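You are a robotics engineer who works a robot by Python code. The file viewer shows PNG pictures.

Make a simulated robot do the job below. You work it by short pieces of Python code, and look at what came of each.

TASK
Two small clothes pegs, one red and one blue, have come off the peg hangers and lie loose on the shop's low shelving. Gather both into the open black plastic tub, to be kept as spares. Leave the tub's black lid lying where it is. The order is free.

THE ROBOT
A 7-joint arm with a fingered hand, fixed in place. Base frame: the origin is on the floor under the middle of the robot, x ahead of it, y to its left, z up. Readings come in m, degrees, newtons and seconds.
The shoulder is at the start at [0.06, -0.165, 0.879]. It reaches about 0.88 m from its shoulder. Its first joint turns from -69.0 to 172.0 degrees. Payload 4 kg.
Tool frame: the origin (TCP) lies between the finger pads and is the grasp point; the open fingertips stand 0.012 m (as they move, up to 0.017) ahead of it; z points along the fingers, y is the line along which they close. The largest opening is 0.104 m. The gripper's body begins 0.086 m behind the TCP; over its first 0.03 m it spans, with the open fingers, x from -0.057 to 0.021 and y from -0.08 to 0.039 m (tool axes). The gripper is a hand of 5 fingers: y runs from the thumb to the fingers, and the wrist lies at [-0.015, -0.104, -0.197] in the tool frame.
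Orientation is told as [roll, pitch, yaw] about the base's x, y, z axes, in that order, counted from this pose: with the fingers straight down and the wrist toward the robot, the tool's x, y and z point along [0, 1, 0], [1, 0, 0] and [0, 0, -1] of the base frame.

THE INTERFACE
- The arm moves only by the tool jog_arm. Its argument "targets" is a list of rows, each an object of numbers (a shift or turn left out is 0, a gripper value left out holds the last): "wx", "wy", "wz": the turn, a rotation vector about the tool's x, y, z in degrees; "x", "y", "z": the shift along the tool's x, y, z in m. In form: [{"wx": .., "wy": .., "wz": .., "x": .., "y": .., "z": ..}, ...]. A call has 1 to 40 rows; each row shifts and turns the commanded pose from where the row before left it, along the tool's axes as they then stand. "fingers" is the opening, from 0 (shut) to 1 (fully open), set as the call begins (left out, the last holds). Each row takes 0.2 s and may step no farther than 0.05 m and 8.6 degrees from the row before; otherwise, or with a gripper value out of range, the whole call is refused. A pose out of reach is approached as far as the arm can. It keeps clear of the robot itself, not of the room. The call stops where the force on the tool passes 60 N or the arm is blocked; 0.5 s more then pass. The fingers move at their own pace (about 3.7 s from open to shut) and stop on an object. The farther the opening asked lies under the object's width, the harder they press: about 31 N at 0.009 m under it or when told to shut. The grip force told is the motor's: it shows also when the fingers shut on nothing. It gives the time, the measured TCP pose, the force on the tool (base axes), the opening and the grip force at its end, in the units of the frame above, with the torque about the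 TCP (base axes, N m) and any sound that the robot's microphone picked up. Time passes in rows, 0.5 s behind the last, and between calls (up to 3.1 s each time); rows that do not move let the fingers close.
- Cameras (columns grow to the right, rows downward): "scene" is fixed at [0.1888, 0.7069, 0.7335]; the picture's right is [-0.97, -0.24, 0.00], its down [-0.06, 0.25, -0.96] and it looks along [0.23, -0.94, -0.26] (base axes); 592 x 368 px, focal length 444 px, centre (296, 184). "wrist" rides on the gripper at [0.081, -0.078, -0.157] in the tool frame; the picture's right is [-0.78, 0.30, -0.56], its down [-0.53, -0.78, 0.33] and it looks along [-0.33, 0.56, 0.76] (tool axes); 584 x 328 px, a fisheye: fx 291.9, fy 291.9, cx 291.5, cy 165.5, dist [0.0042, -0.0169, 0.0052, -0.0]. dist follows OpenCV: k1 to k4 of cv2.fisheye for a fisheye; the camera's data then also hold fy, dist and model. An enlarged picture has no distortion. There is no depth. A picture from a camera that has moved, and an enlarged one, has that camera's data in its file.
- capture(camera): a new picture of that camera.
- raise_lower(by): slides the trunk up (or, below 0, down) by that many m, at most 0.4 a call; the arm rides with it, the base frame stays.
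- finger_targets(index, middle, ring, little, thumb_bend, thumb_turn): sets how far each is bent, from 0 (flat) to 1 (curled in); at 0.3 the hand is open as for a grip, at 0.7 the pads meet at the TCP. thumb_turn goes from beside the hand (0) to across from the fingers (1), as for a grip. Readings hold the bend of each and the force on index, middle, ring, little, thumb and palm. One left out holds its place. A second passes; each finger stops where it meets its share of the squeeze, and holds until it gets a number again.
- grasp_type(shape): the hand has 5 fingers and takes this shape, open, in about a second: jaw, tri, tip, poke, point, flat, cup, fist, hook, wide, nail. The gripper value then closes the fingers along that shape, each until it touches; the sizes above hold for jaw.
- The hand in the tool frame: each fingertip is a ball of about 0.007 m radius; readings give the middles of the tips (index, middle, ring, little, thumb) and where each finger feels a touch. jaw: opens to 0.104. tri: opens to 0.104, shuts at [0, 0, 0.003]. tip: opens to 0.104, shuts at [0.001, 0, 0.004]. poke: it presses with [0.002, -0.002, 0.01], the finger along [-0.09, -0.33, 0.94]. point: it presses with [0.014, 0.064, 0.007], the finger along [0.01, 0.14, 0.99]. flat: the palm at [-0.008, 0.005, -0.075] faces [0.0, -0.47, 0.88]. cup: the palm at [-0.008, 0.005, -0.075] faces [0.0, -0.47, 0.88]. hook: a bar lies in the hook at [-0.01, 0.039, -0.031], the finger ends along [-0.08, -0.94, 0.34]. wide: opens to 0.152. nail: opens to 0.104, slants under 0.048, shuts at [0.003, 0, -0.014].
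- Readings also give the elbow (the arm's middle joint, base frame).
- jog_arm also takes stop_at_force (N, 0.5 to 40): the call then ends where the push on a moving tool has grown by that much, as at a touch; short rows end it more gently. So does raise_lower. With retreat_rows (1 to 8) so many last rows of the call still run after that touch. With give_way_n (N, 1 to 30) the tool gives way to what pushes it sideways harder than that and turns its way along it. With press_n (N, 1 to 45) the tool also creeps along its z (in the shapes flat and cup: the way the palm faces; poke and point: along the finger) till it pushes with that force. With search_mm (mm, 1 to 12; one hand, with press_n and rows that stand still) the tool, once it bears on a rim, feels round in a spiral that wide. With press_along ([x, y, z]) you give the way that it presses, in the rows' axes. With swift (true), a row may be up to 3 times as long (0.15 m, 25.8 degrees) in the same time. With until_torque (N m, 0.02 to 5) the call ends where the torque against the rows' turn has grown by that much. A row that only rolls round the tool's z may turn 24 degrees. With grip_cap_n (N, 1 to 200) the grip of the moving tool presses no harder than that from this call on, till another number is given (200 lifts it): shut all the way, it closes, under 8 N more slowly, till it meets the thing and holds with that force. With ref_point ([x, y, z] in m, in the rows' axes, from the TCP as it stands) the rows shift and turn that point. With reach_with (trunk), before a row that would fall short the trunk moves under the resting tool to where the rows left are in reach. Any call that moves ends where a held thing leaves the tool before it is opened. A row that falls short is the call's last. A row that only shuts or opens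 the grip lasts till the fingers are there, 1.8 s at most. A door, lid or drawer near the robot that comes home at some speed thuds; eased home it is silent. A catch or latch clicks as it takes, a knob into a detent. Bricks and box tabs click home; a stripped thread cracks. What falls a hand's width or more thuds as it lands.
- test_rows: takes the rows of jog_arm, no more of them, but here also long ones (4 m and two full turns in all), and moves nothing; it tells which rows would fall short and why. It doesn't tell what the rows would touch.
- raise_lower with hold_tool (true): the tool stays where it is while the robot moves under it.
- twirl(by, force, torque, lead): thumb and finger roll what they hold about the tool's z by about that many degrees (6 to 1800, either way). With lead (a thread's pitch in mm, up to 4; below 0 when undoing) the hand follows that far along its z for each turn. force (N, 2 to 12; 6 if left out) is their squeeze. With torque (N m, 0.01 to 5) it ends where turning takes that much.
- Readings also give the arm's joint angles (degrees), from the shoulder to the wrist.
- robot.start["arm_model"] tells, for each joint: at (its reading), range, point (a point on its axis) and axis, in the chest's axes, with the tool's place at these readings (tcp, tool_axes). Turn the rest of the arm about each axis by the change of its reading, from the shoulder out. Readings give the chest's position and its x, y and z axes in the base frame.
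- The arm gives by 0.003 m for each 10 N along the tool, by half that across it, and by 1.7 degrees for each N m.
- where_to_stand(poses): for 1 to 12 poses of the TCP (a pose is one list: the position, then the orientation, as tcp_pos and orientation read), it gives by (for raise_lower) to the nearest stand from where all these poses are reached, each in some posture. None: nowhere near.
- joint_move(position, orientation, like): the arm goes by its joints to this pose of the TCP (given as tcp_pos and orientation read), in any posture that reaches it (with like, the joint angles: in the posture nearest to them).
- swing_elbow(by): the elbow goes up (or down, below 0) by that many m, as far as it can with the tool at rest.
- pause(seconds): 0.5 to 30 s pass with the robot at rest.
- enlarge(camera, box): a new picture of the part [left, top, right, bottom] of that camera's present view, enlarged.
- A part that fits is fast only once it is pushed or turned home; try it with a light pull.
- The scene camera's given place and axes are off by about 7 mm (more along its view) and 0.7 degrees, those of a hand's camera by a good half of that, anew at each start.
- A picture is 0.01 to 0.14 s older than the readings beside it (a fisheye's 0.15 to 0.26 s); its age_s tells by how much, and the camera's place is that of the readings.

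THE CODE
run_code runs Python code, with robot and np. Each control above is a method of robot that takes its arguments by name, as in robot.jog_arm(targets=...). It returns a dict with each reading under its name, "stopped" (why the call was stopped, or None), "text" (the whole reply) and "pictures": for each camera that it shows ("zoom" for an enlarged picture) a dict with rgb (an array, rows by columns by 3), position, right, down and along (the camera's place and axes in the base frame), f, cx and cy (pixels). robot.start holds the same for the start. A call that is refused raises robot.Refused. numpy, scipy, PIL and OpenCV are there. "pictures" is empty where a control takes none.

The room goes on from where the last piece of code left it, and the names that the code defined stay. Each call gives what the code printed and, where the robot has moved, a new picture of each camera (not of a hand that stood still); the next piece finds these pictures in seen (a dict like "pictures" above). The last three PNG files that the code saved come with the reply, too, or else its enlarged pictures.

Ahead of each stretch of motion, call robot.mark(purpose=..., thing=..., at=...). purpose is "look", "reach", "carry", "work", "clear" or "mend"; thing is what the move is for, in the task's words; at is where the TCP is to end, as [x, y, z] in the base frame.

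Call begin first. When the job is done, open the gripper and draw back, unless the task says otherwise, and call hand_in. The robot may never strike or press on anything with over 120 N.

Request:
begin()

```text
The code runs in /workdir/runs/start0.
time: 0.0
tcp_pos: [0.3529, 0.1472, 0.6968]
orientation: [0.2, 0.0, -0.2]
ft_force: [0.5, 0.1, 0.0]
ft_torque: [0.0, 0.01, 0.02]
width: 0.1036
finger_force: 0.0
shape: jaw
bend: [0.3, 0.3, 0.3, 0.3, 0.3, 0.97]
finger forces: [0.0, 0.0, 0.1, 0.0, 0.0, 0.1]
fingertips: [[0.0059, 0.0582, 0.0033], [-0.0112, 0.059, 0.0054], [-0.0281, 0.0584, -0.0002], [-0.0428, 0.0576, -0.0183], [0.0001, -0.0592, 0.0023]]
joint angles: [106.4, -0.2, -97.3, 122.7, -111.3, 95.2, -56.7]
elbow: [0.3878, -0.144, 0.9739]
trunk travel left (down, up): [-0.374, 0.536]
chest position: [0.002, 0.0003, 0.8795]
chest axes: [[1.0, -0.0002, -0.0023], [0.0002, 1.0, 0.0005], [0.0023, -0.0005, 1.0]]
at 0 s; pictures: scene, wrist
```

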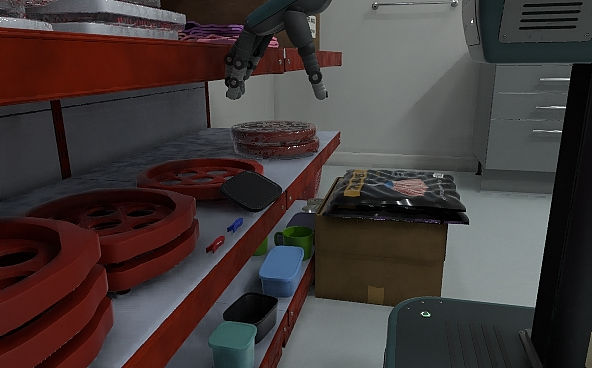

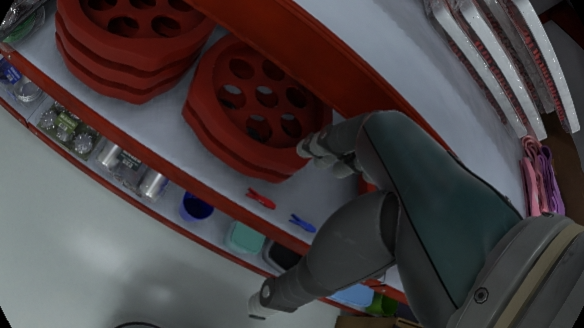

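```python
import numpy as np, json
from PIL import Image
s=robot.start
for k,v in s.items():
    if k not in('pictures','text'): print(k,v)
for c,p in s['pictures'].items():
    print(c,{k:v for k,v in p.items() if k!='rgb'})
z1=robot.enlarge(camera='scene',box=[170,150,330,270])
z2=robot.enlarge(camera='scene',box=[180,240,340,368])
z3=robot.enlarge(camera='wrist',box=[210,160,350,290])
for i,z in enumerate((z1,z2,z3)):
    p=z['pictures']['zoom']; print({k:v for k,v in p.items() if k!='rgb'},p['rgb'].shape)
    Image.fromarray(p['rgb']).save(f'z{i}.png')
```

```text
stopped None
time 0.0
tcp_pos [0.3529, 0.1472, 0.6968]
orientation [0.2, 0.0, -0.2]
ft_force [0.5, 0.1, 0.0]
ft_torque [0.0, 0.01, 0.02]
width 0.1036
finger_force 0.0
shape jaw
bend [0.3, 0.3, 0.3, 0.3, 0.3, 0.97]
finger forces [0.0, 0.0, 0.1, 0.0, 0.0, 0.1]
fingertips [[0.0059, 0.0582, 0.0033], [-0.0112, 0.059, 0.0054], [-0.0281, 0.0584, -0.0002], [-0.0428, 0.0576, -0.0183], [0.0001, -0.0592, 0.0023]]
joint angles [106.4, -0.2, -97.3, 122.7, -111.3, 95.2, -56.7]
elbow [0.3878, -0.144, 0.9739]
trunk travel left (down, up) [-0.374, 0.536]
chest position [0.002, 0.0003, 0.8795]
chest axes [[1.0, -0.0002, -0.0023], [0.0002, 1.0, 0.0005], [0.0023, -0.0005, 1.0]]
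arm_model {'at': [106.42, -0.21, -97.34, 122.72, -111.26, 95.19, -56.66], 'range': [[-66.0, 170.0], [-23.0, 147.0], [-147.0, 147.0], [2.0, 144.0], [-164.0, 164.0], [-115.0, 115.0], [-172.0, 172.0]], 'point': [[0.058, -0.0945, 0.0001], [0.058, -0.1645, 0.0001], [0.1558, -0.1641, 0.0292], [0.3845, -0.1434, 0.0945], [0.3508, -0.0474, 0.0715], [0.2441, 0.1337, 0.0153], [0.2773, 0.1338, -0.0285]], 'axis': [[0.0, -1.0, 0.0005], [0.285, -0.0005, -0.9585], [0.9585, 0.0039, 0.2849], [-0.2831, 0.1283, 0.9505], [-0.4905, 0.8322, -0.2584], [-0.6655, -0.5492, -0.5055], [0.6047, 0.0004, -0.7965]], 'slides': [False, False, False, False, False, False, False], 'tcp': [0.3492, 0.1488, -0.1816], 'tool_axes': [[0.0002, 1.0, 0.0007], [1.0, -0.0002, 0.0036], [0.0036, 0.0007, -1.0]]}
scene {'position': array([0.1888, 0.7069, 0.7335]), 'right': array([-0.9703, -0.2417,  0.    ]), 'down': array([-0.0634,  0.2546, -0.965 ]), 'along': array([ 0.2333, -0.9364, -0.2623]), 'f': 444.3, 'cx': 296.0, 'cy': 184.0, 'age_s': 0.037}
wrist {'position': array([0.2736, 0.2298, 0.8546]), 'right': array([ 0.2954, -0.7777,  0.5548]), 'down': array([-0.7772, -0.5335, -0.334 ]), 'along': array([ 0.5557, -0.3326, -0.762 ]), 'f': 291.9, 'cx': 291.5, 'cy': 165.5, 'fy': 291.9, 'dist': array([ 0.0042, -0.0169,  0.0052, -0.    ]), 'model': 'fisheye', 'age_s': 0.251}
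{'position': array([0.1888, 0.7069, 0.7335]), 'right': array([-0.9703, -0.2417,  0.    ]), 'down': array([-0.0634,  0.2546, -0.965 ]), 'along': array([ 0.2333, -0.9364, -0.2623]), 'f': 1362.6, 'cx': 437.1, 'cy': 104.3, 'age_s': 0.037} (368, 592, 3)
{'position': array([0.1888, 0.7069, 0.7335]), 'right': array([-0.9703, -0.2417,  0.    ]), 'down': array([-0.0634,  0.2546, -0.965 ]), 'along': array([ 0.2333, -0.9364, -0.2623]), 'f': 1277.4, 'cx': 399.5, 'cy': -161.0, 'age_s': 0.037} (368, 592, 3)
{'position': array([0.2736, 0.2298, 0.8546]), 'right': array([ 0.2954, -0.7777,  0.5548]), 'down': array([-0.7772, -0.5335, -0.334 ]), 'along': array([ 0.5557, -0.3326, -0.762 ]), 'f': 1116.5, 'cx': 341.9, 'cy': 41.6, 'age_s': 0.251} (584, 584, 3)
at 0 s; pictures: z0.png, z1.png, z2.png
```

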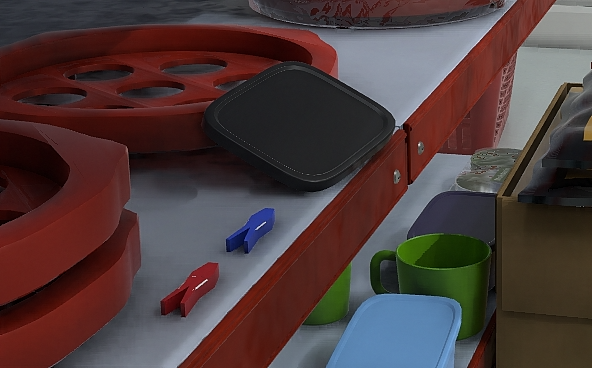

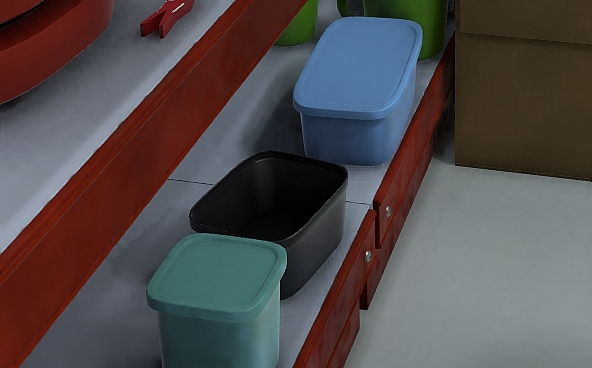

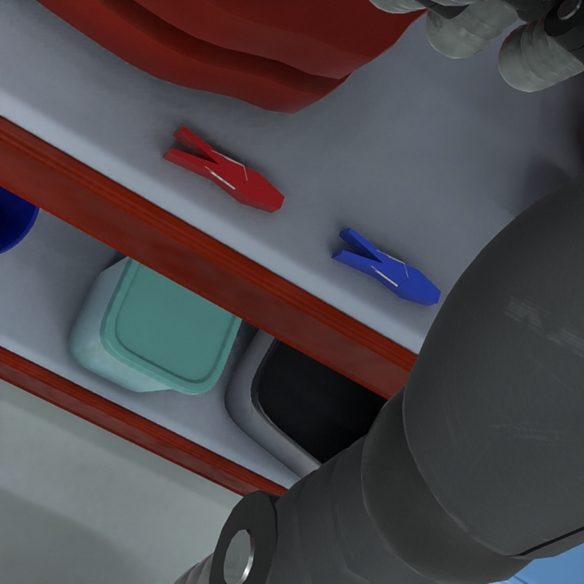

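```python
import cv2
def ray(p,u,v):
    if p.get('model')=='fisheye':
        K=np.array([[p['f'],0,p['cx']],[0,p['fy'],p['cy']],[0,0,1.]])
        x,y=cv2.fisheye.undistortPoints(np.array([[[u,v]]],float),K,np.array(p['dist'],float))[0,0]
    else:
        x,y=(u-p['cx'])/p['f'],(v-p['cy'])/p['f']
    d=x*np.array(p['right'])+y*np.array(p['down'])+np.array(p['along'])
    return np.array(p['position']),d/np.linalg.norm(d)
def proj(p,X):
    d=np.array(X,float)-p['position']; c=np.array([d@p['right'],d@p['down'],d@p['along']])
    if p.get('model')=='fisheye':
        r=np.hypot(c[0],c[1]); th=np.arctan2(r,c[2]); k=p['dist']
        td=th*(1+k[0]*th**2+k[1]*th**4+k[2]*th**6+k[3]*th**8)
        return np.array([p['cx']+p['f']*td*c[0]/r,p['cy']+p['fy']*td*c[1]/r])
    return np.array([p['cx']+p['f']*c[0]/c[2],p['cy']+p['f']*c[1]/c[2]])
def tri(*rs):
    A=np.zeros((3,3));b=np.zeros(3)
    for o,d in rs:
        M=np.eye(3)-np.outer(d,d);A+=M;b+=M@o
    X=np.linalg.solve(A,b)
    return X,[float(np.linalg.norm(np.cross(X-o,d))) for o,d in rs]
def onz(r,z):
    o,d=r; return o+d*(z-o[2])/d[2]
def onx(r,x):
    o,d=r; return o+d*(x-o[0])/d[0]
def zoom(cam,box,name=None):
    p=robot.enlarge(camera=cam,box=box)['pictures']['zoom']
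    if name: Image.fromarray(p['rgb']).save(name)
    return p
np.set_printoptions(precision=4,suppress=True)
S0=s['pictures']['scene'];W0=s['pictures']['wrist']
Z1=z1['pictures']['zoom'];Z2=z2['pictures']['zoom'];Z3=z3['pictures']['zoom']
Sp=zoom('scene',[185,210,265,260],'a.png')
Wp=zoom('wrist',[240,170,322,252],'b.png')
```

```text
at 0 s; pictures: a.png, b.png
```

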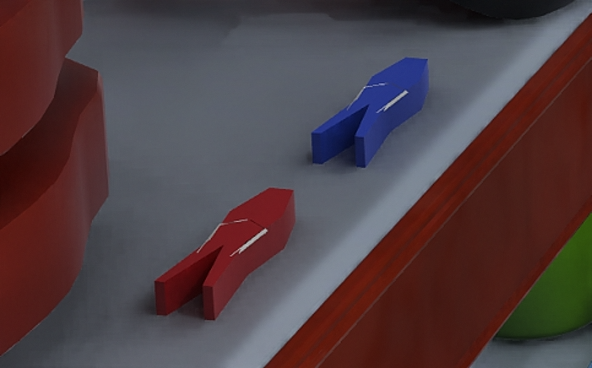

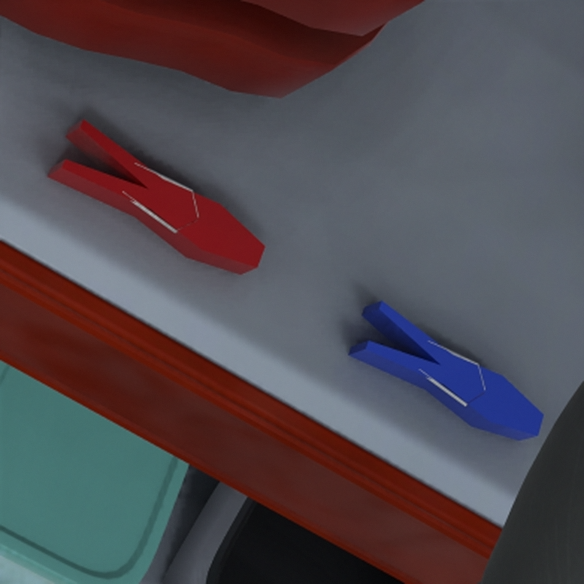

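```python
F={'r_notch':((222,246),(148,187)),'r_n1':((269,188),(264,246)),'r_n2':((293,190),(257,266)),'r_t1':((159,281),(81,122)),'r_t2':((208,286),(64,162)),
'b_notch':((368,105),(438,362)),'b_n1':((406,57),(543,415)),'b_n2':((428,59),(538,433)),'b_t1':((316,133),(381,303)),'b_t2':((360,137),(368,343)),
'r_t2b':((208,320),(49,176)),'b_t2b':((360,167),(349,354))}
P={}
for k,(a,b) in F.items():
    P[k],e=tri(ray(Sp,*a),ray(Wp,*b));print(k,P[k],np.round(e,4))
St=zoom('scene',[200,275,300,345],'a.png')
Wt=zoom('wrist',[215,205,315,305],'b.png')
Image.fromarray(S0['rgb']).resize((1776,1104),Image.LANCZOS).point(lambda v:int(255*(v/255)**0.65)).save('c.png')
```

```text
r_notch [0.4795 0.0862 0.4505] [0.0001 0.0001]
r_n1 [0.4822 0.0531 0.451 ] [0.0002 0.0002]
r_n2 [0.4765 0.053  0.4511] [0. 0.]
r_t1 [0.4846 0.1079 0.4508] [0.0002 0.0002]
r_t2 [0.4735 0.1076 0.4507] [0.0003 0.0003]
b_notch [ 0.4798 -0.0024  0.4516] [0.0002 0.0002]
b_n1 [ 0.4825 -0.0362  0.4521] [0.0005 0.0005]
b_n2 [ 0.4769 -0.0362  0.4522] [0. 0.]
b_t1 [0.4853 0.0181 0.4513] [0.0001 0.0001]
b_t2 [0.4741 0.0179 0.4513] [0.0001 0.0001]
r_t2b [0.4733 0.107  0.4423] [0.0005 0.0005]
b_t2b [0.4736 0.0179 0.4434] [0.0007 0.0007]
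at 0 s; pictures: a.png, b.png, c.png
```

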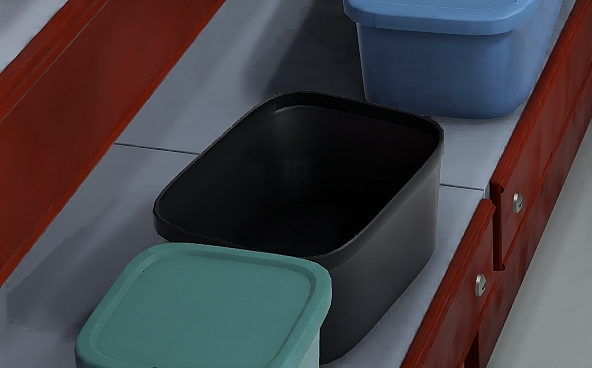

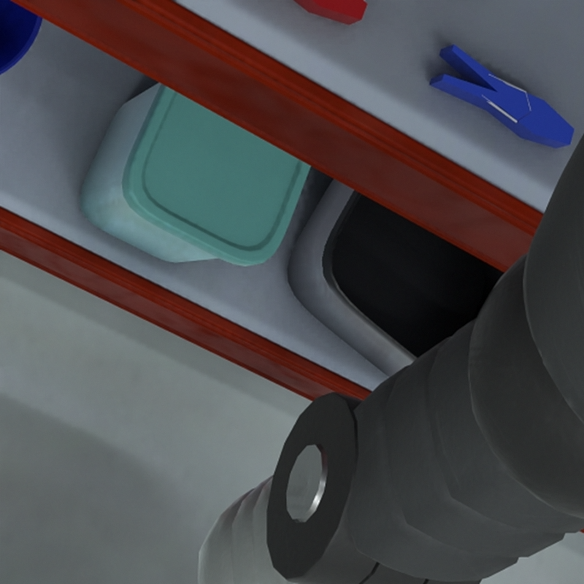

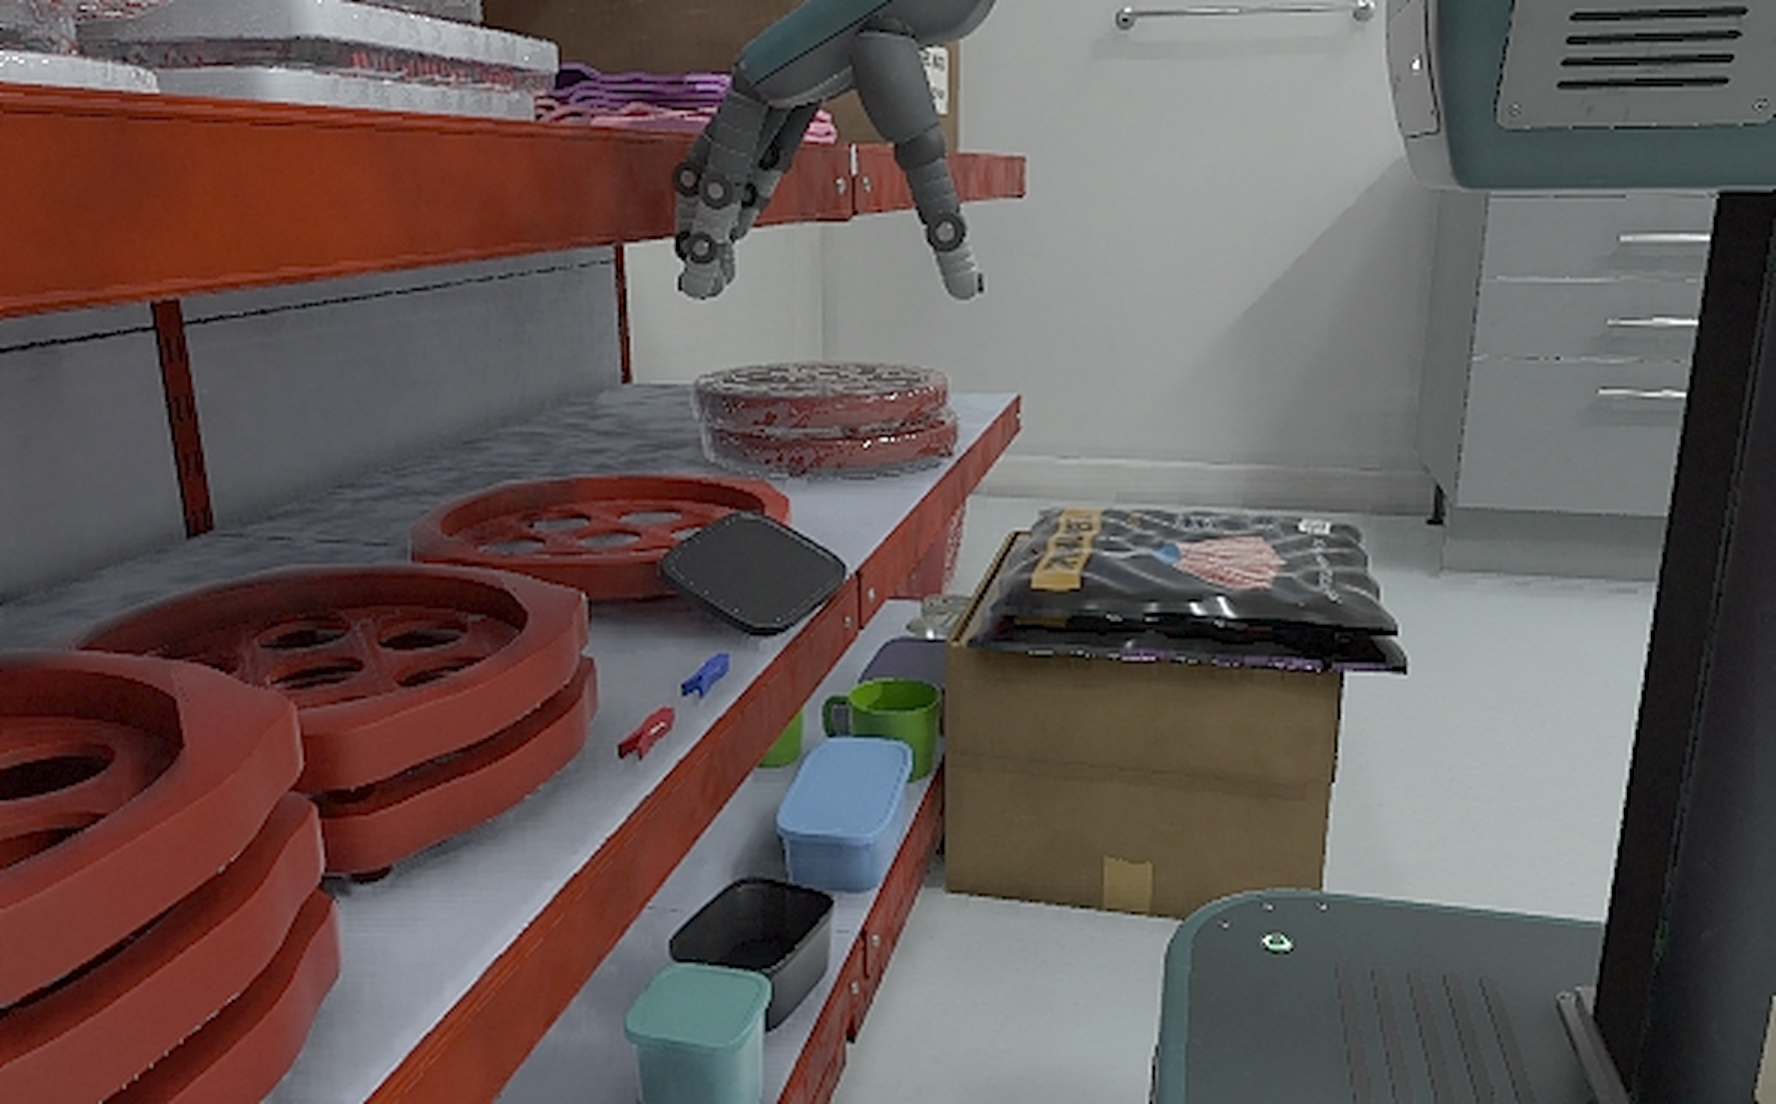

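```python
def plane(p,a,b):
    o,d1=ray(p,*a);_,d2=ray(p,*b);n=np.cross(d1,d2);n/=np.linalg.norm(n);return n,n@o
def line(pl1,pl2,ys=(-0.2,0,0.2)):
    return [np.linalg.solve(np.array([pl1[0],pl2[0],[0,1,0]]),np.array([pl1[1],pl2[1],y])) for y in ys]
print('mid top back',line(plane(Sp,(592,11),(265,367)),plane(Wp,(0,240),(500,528))))
print('mid bottom',line(plane(St,(226,0),(0,287)),plane(Wp,(0,358),(390,584))))
print('low top back',line(plane(St,(483,199),(401,367)),plane(Wt,(0,207),(370,390))))
def gam(a,g=0.6): return (255*(a/255.)**g).astype(np.uint8)
Image.fromarray(gam(W0['rgb'])).resize((1752,984),Image.LANCZOS).save('c.png')
Wu=zoom('wrist',[230,0,430,140]);Image.fromarray(gam(Wu['rgb'])).save('a.png')
Su=zoom('scene',[150,0,350,125]);Image.fromarray(gam(Su['rgb'])).save('b.png')
```

```text
mid top back [array([ 0.4498, -0.2   ,  0.4526]), array([0.4519, 0.    , 0.4458]), array([0.4539, 0.2   , 0.439 ])]
mid bottom [array([ 0.4326, -0.2   ,  0.4193]), array([0.4425, 0.    , 0.4018]), array([0.4524, 0.2   , 0.3842])]
low top back [array([ 0.4558, -0.2   ,  0.1235]), array([0.4547, 0.    , 0.1231]), array([0.4535, 0.2   , 0.1226])]
at 0 s; pictures: c.png, a.png, b.png
```

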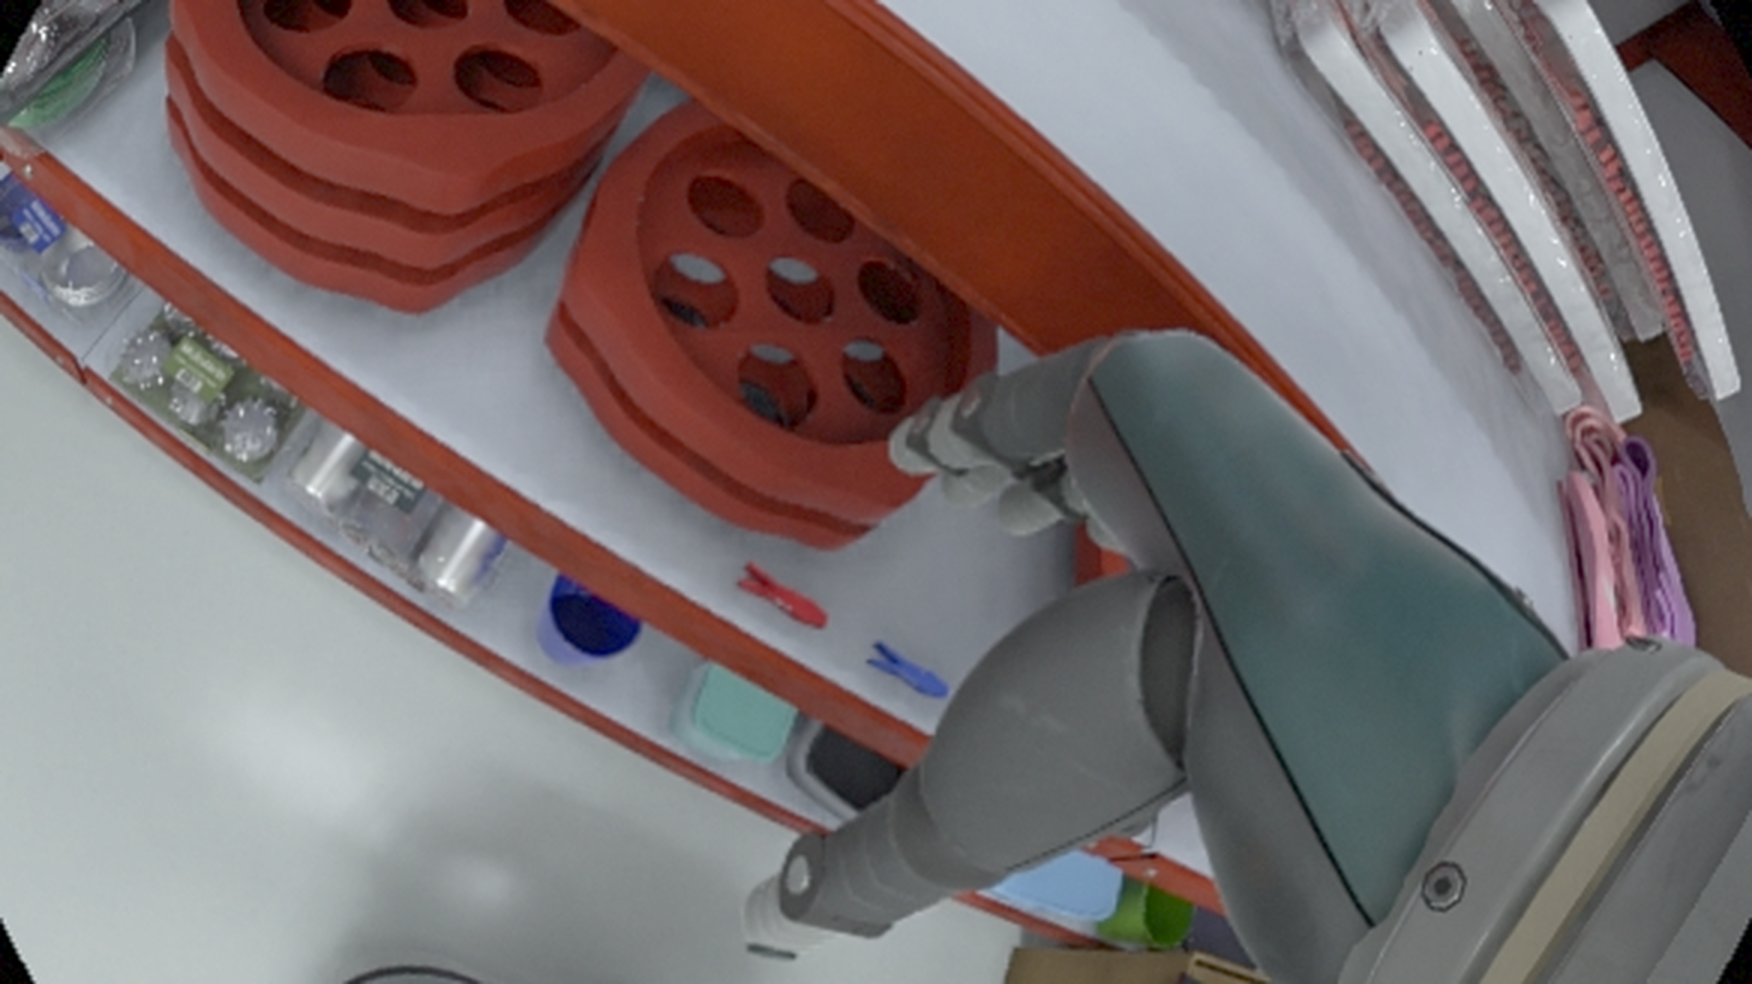

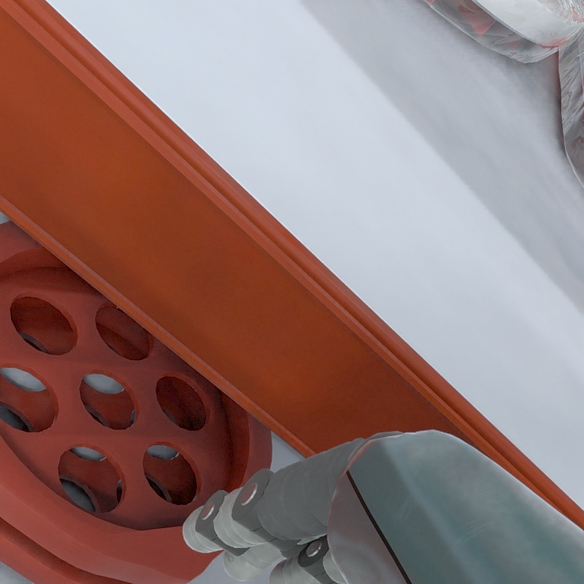

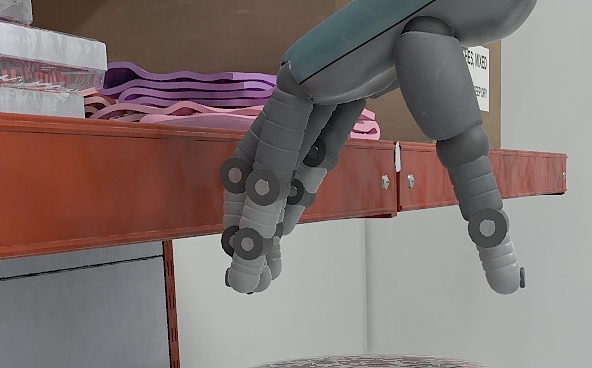

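```python
print('up top',line(plane(Su,(0,113),(566,155)),plane(Wu,(47,0),(584,510))))
print('up bottom',line(plane(Su,(0,260),(566,193)),plane(Wu,(0,211),(305,456))))
# seams & bolts at x=0.447
for x in (0.447,):
    print('mid seam top/bot',onx(ray(Z1,408,125),x),onx(ray(Z1,409,184),x))
    print('mid bottom pts',onx(ray(St,226,0),x),onx(ray(St,0,287),x))
    print('low seam top/bot',onx(ray(St,495,204),x),onx(ray(St,494,318),x))
    print('up seam',onx(ray(Su,397,143),x),onx(ray(Su,397,215),x))
print('bolt',tri(ray(Z1,421,147),ray(W0,1149/3-.33,872/3-.33)))
print('seam',tri(ray(Z1,408,125),ray(W0,1155/3-.33,853/3-.33)))
# tub rim
rimS=[(154,210),(165,187),(200,156),(255,110),(275,97),(300,91),(350,99),(420,115),(440,126),(444,140),(436,157),(390,208),(350,247),(330,256),(300,258),(240,248),(170,227)]
rimW=[(355,190),(340,220),(325,252),(323,270),(331,292),(370,326),(415,358)]
import matplotlib
matplotlib.use('Agg')
import matplotlib.pyplot as plt
fig,ax=plt.subplots(1,4,figsize=(16,6))
for a,z in zip(ax,(0.17,0.18,0.19,0.2)):
    A=np.array([onz(ray(St,*q),z) for q in rimS]);B=np.array([onz(ray(Wt,*q),z) for q in rimW])
    a.plot(A[:,0],A[:,1],'.-');a.plot(B[:,0],B[:,1],'r.-');a.set_aspect('equal');a.set_title(z);a.grid()
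plt.savefig('a.png')
```

```text
up top [array([ 0.4543, -0.2   ,  0.7637]), array([0.4559, 0.    , 0.7616]), array([0.4575, 0.2   , 0.7595])]
up bottom [array([ 0.4516, -0.2   ,  0.714 ]), array([0.4512, 0.    , 0.7117]), array([0.4508, 0.2   , 0.7093])]
mid seam top/bot [ 0.447  -0.2393  0.4509] [ 0.447  -0.2412  0.4038]
mid bottom pts [0.447  0.0781 0.394 ] [0.447  0.2346 0.3908]
low seam top/bot [ 0.447  -0.2453  0.1293] [ 0.447  -0.2423  0.0693]
up seam [ 0.447  -0.2285  0.763 ] [ 0.447  -0.2272  0.7135]
bolt (array([ 0.4462, -0.2761,  0.4228]), [0.00045862365876564356, 0.000458623658765732])
seam (array([ 0.4503, -0.2489,  0.4481]), [0.0006168789972326678, 0.0006168789972327626])
Traceback (most recent call last):
  File "code5", line 15, in <module>
    import matplotlib
ModuleNotFoundError: No module named 'matplotlib'
at 0 s; pictures: none, as the robot has not moved
```

```python
im=np.full((700,1600,3),255,np.uint8)
for i,z in enumerate((0.17,0.18,0.19,0.2)):
    A=np.array([onz(ray(St,*q),z) for q in rimS]);B=np.array([onz(ray(Wt,*q),z) for q in rimW])
    f=lambda X:(int(i*400+(X[0]-0.43)*3000),int(50+(-0.05-X[1])*3000))
    for pts,c in((A,(0,0,255)),(B,(255,0,0))):
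        cv2.polylines(im,[np.array([f(X) for X in pts])],False,c,2)
    print(z,A.min(0),A.max(0),B.min(0),B.max(0))
Image.fromarray(im).save('a.png')
for z in (0.119,):
    print([onz(ray(St,*q),z) for q in [(435,255),(425,272),(340,357)]],[onz(ray(Wt,*q),z) for q in [(288,272),(300,302),(385,373),(331,180)]])
# teal tub, blue tub
for z in (0.19,0.2,0.21,0.22):
    print(z,[onz(ray(St,*q),z) for q in [(330,280),(165,243),(76,345)]],[onz(ray(Wt,*q),z) for q in [(262,262),(125,195)]])
```

```text
0.17 [ 0.4662 -0.2555  0.17  ] [ 0.577  -0.1202  0.17  ] [ 0.4683 -0.1663  0.17  ] [ 0.5309 -0.0976  0.17  ]
0.18 [ 0.4613 -0.2384  0.18  ] [ 0.5701 -0.1055  0.18  ] [ 0.4655 -0.1605  0.18  ] [ 0.5271 -0.0928  0.18  ]
0.19 [ 0.4563 -0.2213  0.19  ] [ 0.5632 -0.0908  0.19  ] [ 0.4626 -0.1548  0.19  ] [ 0.5234 -0.088   0.19  ]
0.2 [ 0.4514 -0.2043  0.2   ] [ 0.5564 -0.0762  0.2   ] [ 0.4598 -0.149   0.2   ] [ 0.5196 -0.0832  0.2   ]
[array([ 0.4672, -0.2126,  0.119 ]), array([ 0.4677, -0.1982,  0.119 ]), array([ 0.485 , -0.1276,  0.119 ])] [array([ 0.4922, -0.1052,  0.119 ]), array([ 0.4811, -0.118 ,  0.119 ]), array([ 0.4683, -0.1807,  0.119 ]), array([ 0.5483, -0.1104,  0.119 ])]
0.19 [array([ 0.4712, -0.0789,  0.19  ]), array([ 0.5463, -0.0877,  0.19  ]), array([ 0.5522, -0.0138,  0.19  ])] [array([ 0.4696, -0.0582,  0.19  ]), array([0.4676, 0.0185, 0.19  ])]
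0.2 [array([ 0.466 , -0.0645,  0.2   ]), array([ 0.5397, -0.0731,  0.2   ]), array([ 0.5455, -0.0005,  0.2   ])] [array([ 0.4666, -0.0538,  0.2   ]), array([0.4647, 0.0217, 0.2   ])]
0.21 [array([ 0.4608, -0.05  ,  0.21  ]), array([ 0.5332, -0.0585,  0.21  ]), array([0.5388, 0.0127, 0.21  ])] [array([ 0.4637, -0.0495,  0.21  ]), array([0.4618, 0.0248, 0.21  ])]
0.22 [array([ 0.4556, -0.0355,  0.22  ]), array([ 0.5266, -0.0438,  0.22  ]), array([0.5321, 0.026 , 0.22  ])] [array([ 0.4607, -0.0452,  0.22  ]), array([0.4589, 0.028 , 0.22  ])]
at 0 s; pictures: a.png
```

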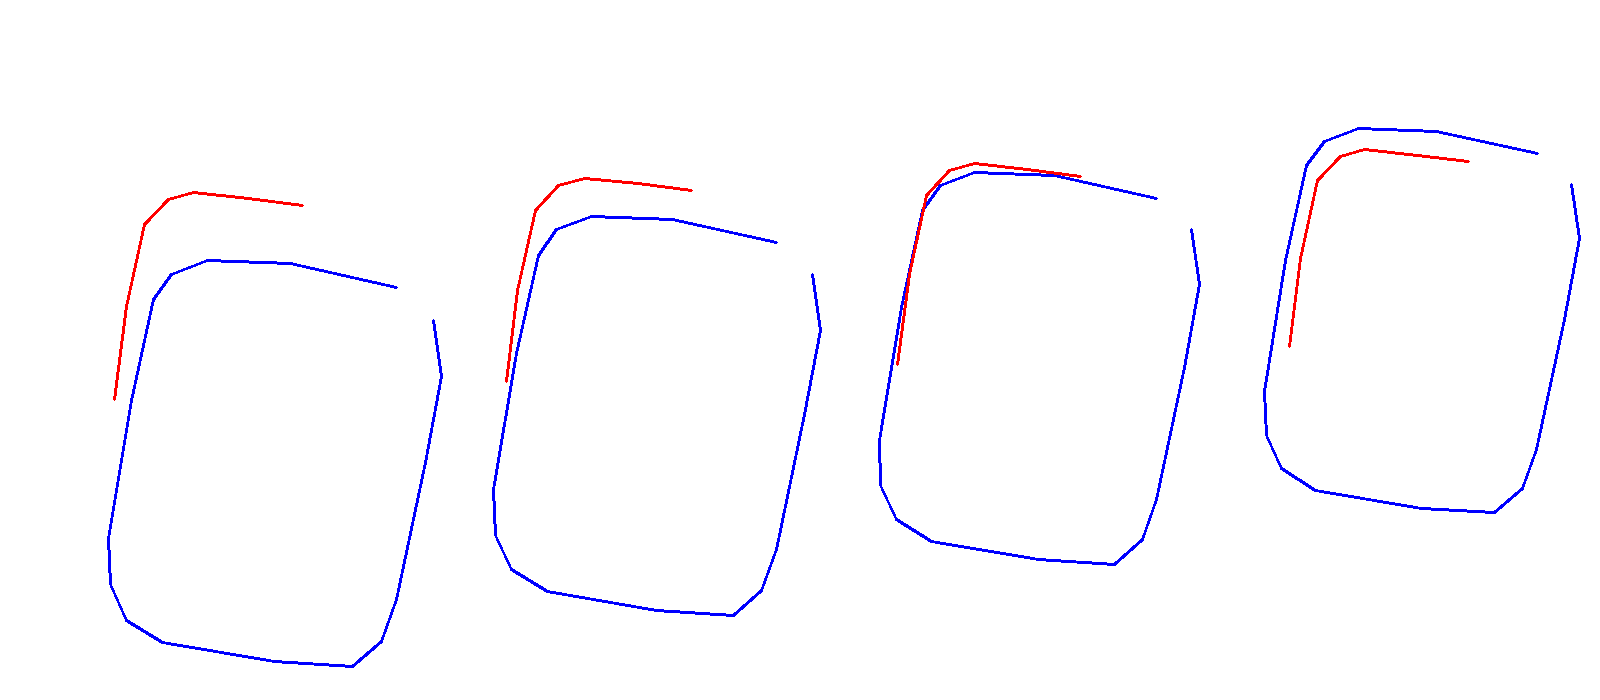

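```python
from scipy.spatial.transform import Rotation as Rot
from scipy.optimize import least_squares
M=s['arm_model'];q0=np.array(M['at']);PT=np.array(M['point']);AX=np.array(M['axis']);AX/=np.linalg.norm(AX,axis=1)[:,None];RG=np.array(M['range'])
R0=np.array([[0,1,0],[1,0,0],[0,0,-1.]]).T
def Rof(o): return Rot.from_euler('xyz',o,degrees=True).as_matrix()@R0
def oof(R): return Rot.from_matrix(R@R0.T).as_euler('xyz',degrees=True)
def fk(q,cz=0.8795):
    R=np.eye(3);t=np.zeros(3);pts=[]
    for i in range(7):
        pts.append(R@PT[i]+t)
        Ri=Rot.from_rotvec(AX[i]*np.radians(q[i]-q0[i])).as_matrix()
        t=t+R@(PT[i]-Ri@PT[i]);R=R@Ri
    c=np.array([0.002,0,cz])
    return R@np.array(M['tcp'])+t+c,R@np.array(M['tool_axes']).T,np.array(pts)+c
def ik(p,R,qi,cz,j=None,val=None):
    def f(q):
        a,B,_=fk(q,cz)
        e=list((a-p)*10)+list(Rot.from_matrix(B@R.T).as_rotvec())
        e+=[(q[j]-val)*0.01] if j is not None else list((q-qi)*1e-5)
        return e
    r=least_squares(f,qi);return r.x,r.cost
def scan(p,o,cz):
    print('--',p,o,cz);q=q0.copy()
    for v in (-10,0,10,20,30,40,50,60):
        q,c=ik(np.array(p),Rof(o),q,cz,1,v)
        if c<1e-6: print(np.round(q),'elbow',np.round(fk(q,cz)[2][3],3),'wr',np.round(fk(q,cz)[2][5],3),'margin',np.round(np.min(np.minimum(q-RG[:,0],RG[:,1]-q))))
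def scan3(p,o,cz):
    print('--',p,o,cz);q=q0.copy()
    for v in (-110,-95,-80,-65,-50,-35,-20,-5):
        q,c=ik(np.array(p),Rof(o),q,cz,2,v)
        if c<1e-6: print(np.round(q),'elbow',np.round(fk(q,cz)[2][3],3),'wr',np.round(fk(q,cz)[2][5],3),'margin',np.round(np.min(np.minimum(q-RG[:,0],RG[:,1]-q))))
scan3([0.353,0.147,0.697],[0,0,0],0.8795)
for cz in (0.8795,0.75,0.65):
    scan3([0.479,0.08,0.44],[0,0,0],cz)
    scan3([0.505,-0.153,0.16],[0,-20,0],cz)
print(robot.where_to_stand(poses=[[0.479,0.08,0.44,0,0,0],[0.479,-0.01,0.44,0,0,0],[0.505,-0.153,0.16,0,-20,0]])['text'])
print('stack corner',tri(ray(Sp,107,197),ray(Wp,283,97)))
print('box',onz(ray(S0,315,297),0),onz(ray(S0,400,306),0))
```

```text
-- [0.353, 0.147, 0.697] [0, 0, 0] 0.8795
[ 127.   -5. -110.  123. -101.   73.  -51.] elbow [ 0.332 -0.117  1.079] wr [0.249 0.132 0.894] margin 18.0
[ 102.    1.  -95.  123. -114.   99.  -59.] elbow [ 0.393 -0.149  0.951] wr [0.249 0.132 0.894] margin 16.0
[  78.   -0.  -80.  123. -131.  120.  -73.] elbow [ 0.394 -0.143  0.815] wr [0.249 0.132 0.894] margin -5.0
[  52.   -9.  -65.  123. -165.  136. -104.] elbow [ 0.329 -0.095  0.683] wr [0.249 0.132 0.894] margin -21.0
-- [0.479, 0.08, 0.44] [0, 0, 0] 0.8795
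[  69.   15. -110.   99. -154.   75.  -76.] elbow [ 0.37  -0.233  0.756] wr [0.375 0.065 0.637] margin 10.0
[  57.   17.  -95.   99. -162.   81.  -88.] elbow [ 0.335 -0.248  0.697] wr [0.375 0.065 0.637] margin 2.0
[  44.   17.  -80.   99. -170.   84. -101.] elbow [ 0.292 -0.245  0.643] wr [0.375 0.065 0.637] margin -6.0
[  31.   13.  -65.   99. -180.   85. -114.] elbow [ 0.241 -0.224  0.597] wr [0.375 0.065 0.637] margin -16.0
[  19.    5.  -50.   99. -190.   84. -129.] elbow [ 0.183 -0.181  0.563] wr [0.375 0.065 0.637] margin -26.0
[   8.   -7.  -35.   99. -202.   79. -146.] elbow [ 0.123 -0.113  0.549] wr [0.375 0.065 0.637] margin -38.0
[  -1.  -24.  -20.   99. -213.   70. -165.] elbow [ 0.074 -0.023  0.57 ] wr [0.375 0.065 0.637] margin -49.0
[  -6.  -42.   -5.   99. -221.   57. -183.] elbow [0.054 0.065 0.628] wr [0.375 0.065 0.637] margin -57.0
-- [0.505, -0.153, 0.16] [0, -20, 0] 0.8795
[  32.   18. -110.   39. -227.   42.  -29.] elbow [ 0.231 -0.254  0.599] wr [ 0.339 -0.168  0.31 ] margin -63.0
[  28.   19.  -95.   39. -237.   38.  -34.] elbow [ 0.211 -0.258  0.589] wr [ 0.339 -0.168  0.31 ] margin -73.0
[  23.   19.  -80.   39. -247.   33.  -38.] elbow [ 0.19  -0.257  0.579] wr [ 0.339 -0.168  0.31 ] margin -83.0
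[  18.   18.  -65.   39. -258.   29.  -41.] elbow [ 0.171 -0.251  0.569] wr [ 0.339 -0.168  0.31 ] margin -94.0
[  14.   15.  -50.   39. -271.   24.  -42.] elbow [ 0.153 -0.239  0.56 ] wr [ 0.339 -0.168  0.31 ] margin -107.0
[  10.   12.  -35.   39. -287.   18.  -40.] elbow [ 0.138 -0.221  0.553] wr [ 0.339 -0.168  0.31 ] margin -123.0
[   8.    7.  -20.   39. -310.   14.  -31.] elbow [ 0.127 -0.2    0.548] wr [ 0.339 -0.168  0.31 ] margin -146.0
[   7.    2.   -5.   39. -346.   11.   -9.] elbow [ 0.122 -0.175  0.545] wr [ 0.339 -0.168  0.31 ] margin -182.0
-- [0.479, 0.08, 0.44] [0, 0, 0] 0.75
[  90.   16. -110.  111. -135.   79.  -73.] elbow [ 0.392 -0.238  0.742] wr [0.375 0.065 0.637] margin 29.0
[  75.   19.  -95.  111. -144.   89.  -85.] elbow [ 0.377 -0.254  0.664] wr [0.375 0.065 0.637] margin 20.0
[  60.   18.  -80.  111. -154.   97.  -97.] elbow [ 0.348 -0.251  0.591] wr [0.375 0.065 0.637] margin 10.0
[  46.   14.  -65.  111. -166.  102. -112.] elbow [ 0.307 -0.227  0.524] wr [0.375 0.065 0.637] margin -2.0
[  31.    4.  -50.  111. -181.  104. -130.] elbow [ 0.249 -0.176  0.467] wr [0.375 0.065 0.637] margin -17.0
[  17.  -11.  -35.  111. -200.  100. -152.] elbow [ 0.175 -0.088  0.439] wr [0.375 0.065 0.637] margin -36.0
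[   4.  -35.  -20.  111. -220.   86. -177.] elbow [0.098 0.035 0.477] wr [0.375 0.065 0.637] margin -56.0
[  -6.  -64.   -5.  111. -234.   63. -199.] elbow [0.065 0.141 0.6  ] wr [0.375 0.065 0.637] margin -70.0
-- [0.505, -0.153, 0.16] [0, -20, 0] 0.75
[  45.   39. -110.   83. -210.   54.  -54.] elbow [ 0.252 -0.362  0.549] wr [ 0.339 -0.168  0.31 ] margin -46.0
[  35.   40.  -95.   83. -213.   49.  -63.] elbow [ 0.217 -0.369  0.528] wr [ 0.339 -0.168  0.31 ] margin -49.0
[  26.   40.  -80.   83. -216.   45.  -71.] elbow [ 0.183 -0.367  0.506] wr [ 0.339 -0.168  0.31 ] margin -52.0
[  17.   38.  -65.   83. -217.   40.  -81.] elbow [ 0.148 -0.358  0.484] wr [ 0.339 -0.168  0.31 ] margin -53.0
[   8.   33.  -50.   83. -218.   35.  -93.] elbow [ 0.114 -0.337  0.462] wr [ 0.339 -0.168  0.31 ] margin -54.0
[   1.   26.  -35.   83. -215.   29. -108.] elbow [ 0.08  -0.304  0.44 ] wr [ 0.339 -0.168  0.31 ] margin -51.0
[  -5.   16.  -20.   83. -207.   23. -131.] elbow [ 0.052 -0.254  0.422] wr [ 0.339 -0.168  0.31 ] margin -43.0
[  -8.    5.   -5.   83. -188.   19. -166.] elbow [ 0.036 -0.19   0.411] wr [ 0.339 -0.168  0.31 ] margin -24.0
-- [0.479, 0.08, 0.44] [0, 0, 0] 0.65
[ 108.   15. -110.  115. -118.   76.  -74.] elbow [ 0.379 -0.236  0.746] wr [0.375 0.065 0.637] margin 29.0
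[  93.   19.  -95.  115. -126.   90.  -82.] elbow [ 0.388 -0.254  0.664] wr [0.375 0.065 0.637] margin 25.0
[  77.   18.  -80.  115. -136.  101.  -92.] elbow [ 0.382 -0.251  0.583] wr [0.375 0.065 0.637] margin 14.0
[  62.   13.  -65.  115. -149.  111. -106.] elbow [ 0.361 -0.225  0.502] wr [0.375 0.065 0.637] margin 4.0
[  47.    4.  -50.  115. -169.  118. -125.] elbow [ 0.318 -0.171  0.428] wr [0.375 0.065 0.637] margin -5.0
[  31.  -13.  -35.  115. -196.  117. -153.] elbow [ 0.246 -0.075  0.379] wr [0.375 0.065 0.637] margin -32.0
[  15.  -41.  -20.  115. -225.  100. -182.] elbow [0.145 0.064 0.413] wr [0.375 0.065 0.637] margin -61.0
-- [0.505, -0.153, 0.16] [0, -20, 0] 0.65
[  54.   48. -110.  103. -200.   59.  -66.] elbow [ 0.251 -0.406  0.505] wr [ 0.339 -0.168  0.31 ] margin -36.0
[  43.   50.  -95.  103. -201.   56.  -74.] elbow [ 0.219 -0.412  0.479] wr [ 0.339 -0.168  0.31 ] margin -37.0
[  32.   50.  -80.  103. -202.   53.  -83.] elbow [ 0.187 -0.411  0.452] wr [ 0.339 -0.168  0.31 ] margin -38.0
[  20.   47.  -65.  103. -202.   50.  -93.] elbow [ 0.154 -0.402  0.425] wr [ 0.339 -0.168  0.31 ] margin -38.0
[  10.   43.  -50.  103. -201.   47. -105.] elbow [ 0.118 -0.383  0.396] wr [ 0.339 -0.168  0.31 ] margin -37.0
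[   1.   35.  -35.  103. -199.   43. -120.] elbow [ 0.08  -0.348  0.364] wr [ 0.339 -0.168  0.31 ] margin -35.0
[  -7.   23.  -20.  103. -193.   39. -141.] elbow [ 0.043 -0.289  0.334] wr [ 0.339 -0.168  0.31 ] margin -29.0
[ -10.    7.   -5.  103. -183.   36. -169.] elbow [ 0.021 -0.201  0.314] wr [ 0.339 -0.168  0.31 ] margin -19.0
by: -0.2
stack corner (array([0.5202, 0.0618, 0.449 ]), [0.0012289010381672436, 0.0012289010381675023])
box [ 0.4426 -0.5673  0.    ] [ 0.1732 -0.5772  0.    ]
at 0 s; pictures: scene, wrist
```

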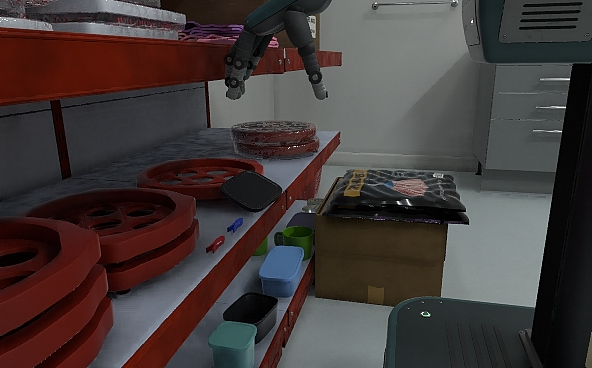

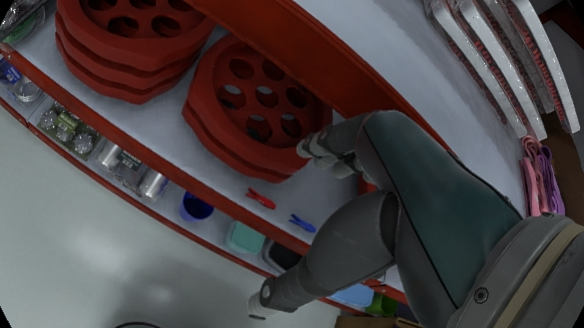

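```python
from scipy.spatial.transform import Slerp
from scipy.interpolate import CubicSpline, PchipInterpolator
def dense(wps,n=400):
    A=np.array(wps,float)
    d=np.linalg.norm(np.diff(A[:,:3],axis=0),axis=1)+np.linalg.norm(np.diff(A[:,3:],axis=0),axis=1)*0.002+1e-6
    t=np.r_[0,np.cumsum(d)]
    return PchipInterpolator(t,A)(np.linspace(0,t[-1],n))
def path(wps,v=0.03,w=5.0):
    D=dense(wps)
    c=np.r_[0,np.cumsum(np.maximum(np.linalg.norm(np.diff(D[:,:3],axis=0),axis=1)/v,np.linalg.norm(np.diff(D[:,3:],axis=0),axis=1)/w)+1e-9)]
    n=int(np.ceil(c[-1]))+2
    sp=np.ones(n);
    if n>=4: sp[0]=sp[-1]=0.35;sp[1]=sp[-2]=0.7
    u=np.cumsum(sp)/sp.sum()*c[-1]
    return np.array([np.interp(u,c,D[:,k]) for k in range(6)]).T
def rows_of(start,poses):
    p=np.array(start[:3],float);R=Rof(start[3:]);out=[]
    for X in poses:
        R2=Rof(X[3:]);d=R.T@(X[:3]-p);w=Rot.from_matrix(R.T@R2).as_rotvec(degrees=True)
        out.append(dict(x=float(d[0]),y=float(d[1]),z=float(d[2]),wx=float(w[0]),wy=float(w[1]),wz=float(w[2])));p=np.array(X[:3]);R=R2
    return out
def step_ik(q,X,cz):
    q=q.copy();Rt=Rof(X[3:])
    for it in range(8):
        a,B,_=fk(q,cz);e=np.r_[X[:3]-a,Rot.from_matrix(Rt@B.T).as_rotvec()]
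        J=np.zeros((6,7))
        for i in range(7):
            qq=q.copy();qq[i]+=0.01;a2,B2,_=fk(qq,cz);J[:,i]=np.r_[a2-a,Rot.from_matrix(B2@B.T).as_rotvec()]/0.01
        q+=np.linalg.pinv(J)@e
    return q
def sim(q,poses,cz,every=2):
    for i,X in enumerate(poses):
        q=step_ik(q,X,cz)
        if i%every==0 or i==len(poses)-1: print(np.round(X,3),np.round(q),np.round(fk(q,cz)[2][3],3))
    return q
st=s['tcp_pos']+s['orientation']
pp=path([st,[0.385,0.07,0.56,0,0,0],[0.47,-0.012,0.485,0,0,0]])
qa=sim(q0,pp,0.8795)
print(robot.test_rows(targets=rows_of(st,pp))['text'])
for cz in (0.6,0.52):
  for o in ([0,-15,-10],[0,-15,-25],[0,-15,-40]):
    print('--',o,cz);q=qa.copy()
    for v in (-125,-110,-95,-80,-65):
        q,c=ik(np.array([0.505,-0.14,0.16]),Rof(o),q,cz,2,v)
        print(np.round(q),np.round(fk(q,cz)[2][3],3),np.round(fk(q,cz)[2][5],3))
```

```text
[ 0.353  0.143  0.688  0.183  0.    -0.183] [ 106.    1.  -99.  123. -113.   95.  -56.] [ 0.388 -0.148  0.968]
[ 0.357  0.124  0.646  0.105  0.    -0.105] [ 102.    2. -105.  126. -119.   92.  -54.] [ 0.394 -0.16   0.947]
[ 0.369  0.098  0.6    0.03   0.    -0.03 ] [  98.    6. -113.  127. -128.   89.  -53.] [ 0.397 -0.181  0.922]
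[0.386 0.068 0.557 0.    0.    0.   ] [  95.   10. -120.  126. -136.   84.  -53.] [ 0.397 -0.208  0.901]
[0.413 0.036 0.523 0.    0.    0.   ] [  93.   15. -126.  123. -143.   78.  -55.] [ 0.392 -0.24   0.887]
[0.449 0.005 0.496 0.    0.    0.   ] [  92.   20. -129.  118. -147.   70.  -59.] [ 0.384 -0.268  0.88 ]
[ 0.47  -0.012  0.485  0.     0.     0.   ] [  92.   22. -131.  115. -148.   66.  -61.] [ 0.38  -0.28   0.878]
every row is in reach
fingertips at the last pose, as now bent (base frame): [[0.527, -0.005, 0.482], [0.528, -0.022, 0.481], [0.528, -0.039, 0.485], [0.526, -0.054, 0.504], [0.41, -0.011, 0.483]]
-- [0, -15, -10] 0.6
[  74.   42. -125.  112. -179.   72.  -59.] [ 0.31  -0.38   0.517] [ 0.353 -0.128  0.324]
[  63.   46. -110.  112. -182.   72.  -69.] [ 0.277 -0.398  0.48 ] [ 0.353 -0.128  0.324]
[  51.   48.  -95.  112. -184.   71.  -78.] [ 0.246 -0.405  0.446] [ 0.353 -0.128  0.324]
[  38.   48.  -80.  112. -187.   71.  -87.] [ 0.214 -0.403  0.413] [ 0.353 -0.128  0.324]
[  27.   45.  -65.  112. -189.   69.  -97.] [ 0.181 -0.393  0.379] [ 0.353 -0.128  0.324]
-- [0, -15, -25] 0.6
[  75.   35. -125.  109. -168.   84.  -49.] [ 0.335 -0.346  0.514] [ 0.361 -0.089  0.324]
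[  63.   40. -110.  109. -174.   86.  -60.] [ 0.301 -0.367  0.472] [ 0.361 -0.089  0.324]
[  51.   42.  -95.  109. -180.   87.  -70.] [ 0.268 -0.376  0.432] [ 0.361 -0.089  0.324]
[  39.   41.  -80.  109. -185.   86.  -80.] [ 0.233 -0.374  0.395] [ 0.361 -0.089  0.324]
[  27.   38.  -65.  109. -191.   85.  -90.] [ 0.196 -0.362  0.358] [ 0.361 -0.089  0.324]
-- [0, -15, -40] 0.6
[  76.   28. -125.  104. -154.   93.  -40.] [ 0.356 -0.31   0.515] [ 0.379 -0.054  0.324]
[  65.   33. -110.  104. -164.   97.  -50.] [ 0.324 -0.334  0.469] [ 0.379 -0.054  0.324]
[  53.   35.  -95.  104. -173.   99.  -61.] [ 0.29  -0.345  0.425] [ 0.379 -0.054  0.324]
[  41.   35.  -80.  104. -182.  100.  -71.] [ 0.254 -0.343  0.384] [ 0.379 -0.054  0.324]
[  29.   32.  -65.  104. -192.   98.  -82.] [ 0.214 -0.328  0.344] [ 0.379 -0.054  0.324]
-- [0, -15, -10] 0.52
[  85.   46. -125.  122. -170.   75.  -64.] [ 0.305 -0.399  0.489] [ 0.353 -0.128  0.324]
[  73.   51. -110.  122. -172.   76.  -74.] [ 0.279 -0.415  0.447] [ 0.353 -0.128  0.324]
[  60.   52.  -95.  122. -175.   77.  -83.] [ 0.254 -0.421  0.408] [ 0.353 -0.128  0.324]
[  47.   52.  -80.  122. -177.   78.  -91.] [ 0.228 -0.42   0.371] [ 0.353 -0.128  0.324]
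[  35.   49.  -65.  122. -179.   78. -100.] [ 0.201 -0.411  0.332] [ 0.353 -0.128  0.323]
-- [0, -15, -25] 0.52
[  86.   38. -125.  120. -160.   88.  -52.] [ 0.336 -0.362  0.491] [ 0.361 -0.089  0.324]
[  74.   43. -110.  120. -165.   91.  -63.] [ 0.309 -0.383  0.441] [ 0.361 -0.089  0.324]
[  61.   45.  -95.  120. -171.   93.  -73.] [ 0.282 -0.391  0.396] [ 0.361 -0.089  0.324]
[  48.   45.  -80.  120. -177.   94.  -82.] [ 0.253 -0.39   0.353] [ 0.361 -0.089  0.324]
[  35.   42.  -65.  120. -183.   94.  -93.] [ 0.221 -0.378  0.309] [ 0.361 -0.089  0.324]
-- [0, -15, -40] 0.52
[  87.   31. -125.  115. -146.   96.  -41.] [ 0.36  -0.323  0.496] [ 0.379 -0.054  0.324]
[  75.   36. -110.  115. -155.  102.  -52.] [ 0.335 -0.349  0.441] [ 0.379 -0.054  0.324]
[  62.   38.  -95.  115. -164.  106.  -63.] [ 0.307 -0.359  0.39 ] [ 0.379 -0.054  0.324]
[  50.   38.  -80.  115. -174.  108.  -73.] [ 0.277 -0.357  0.342] [ 0.379 -0.054  0.324]
[  37.   35.  -65.  115. -184.  108.  -85.] [ 0.242 -0.342  0.294] [ 0.379 -0.054  0.324]
at 0 s; pictures: scene, wrist
```

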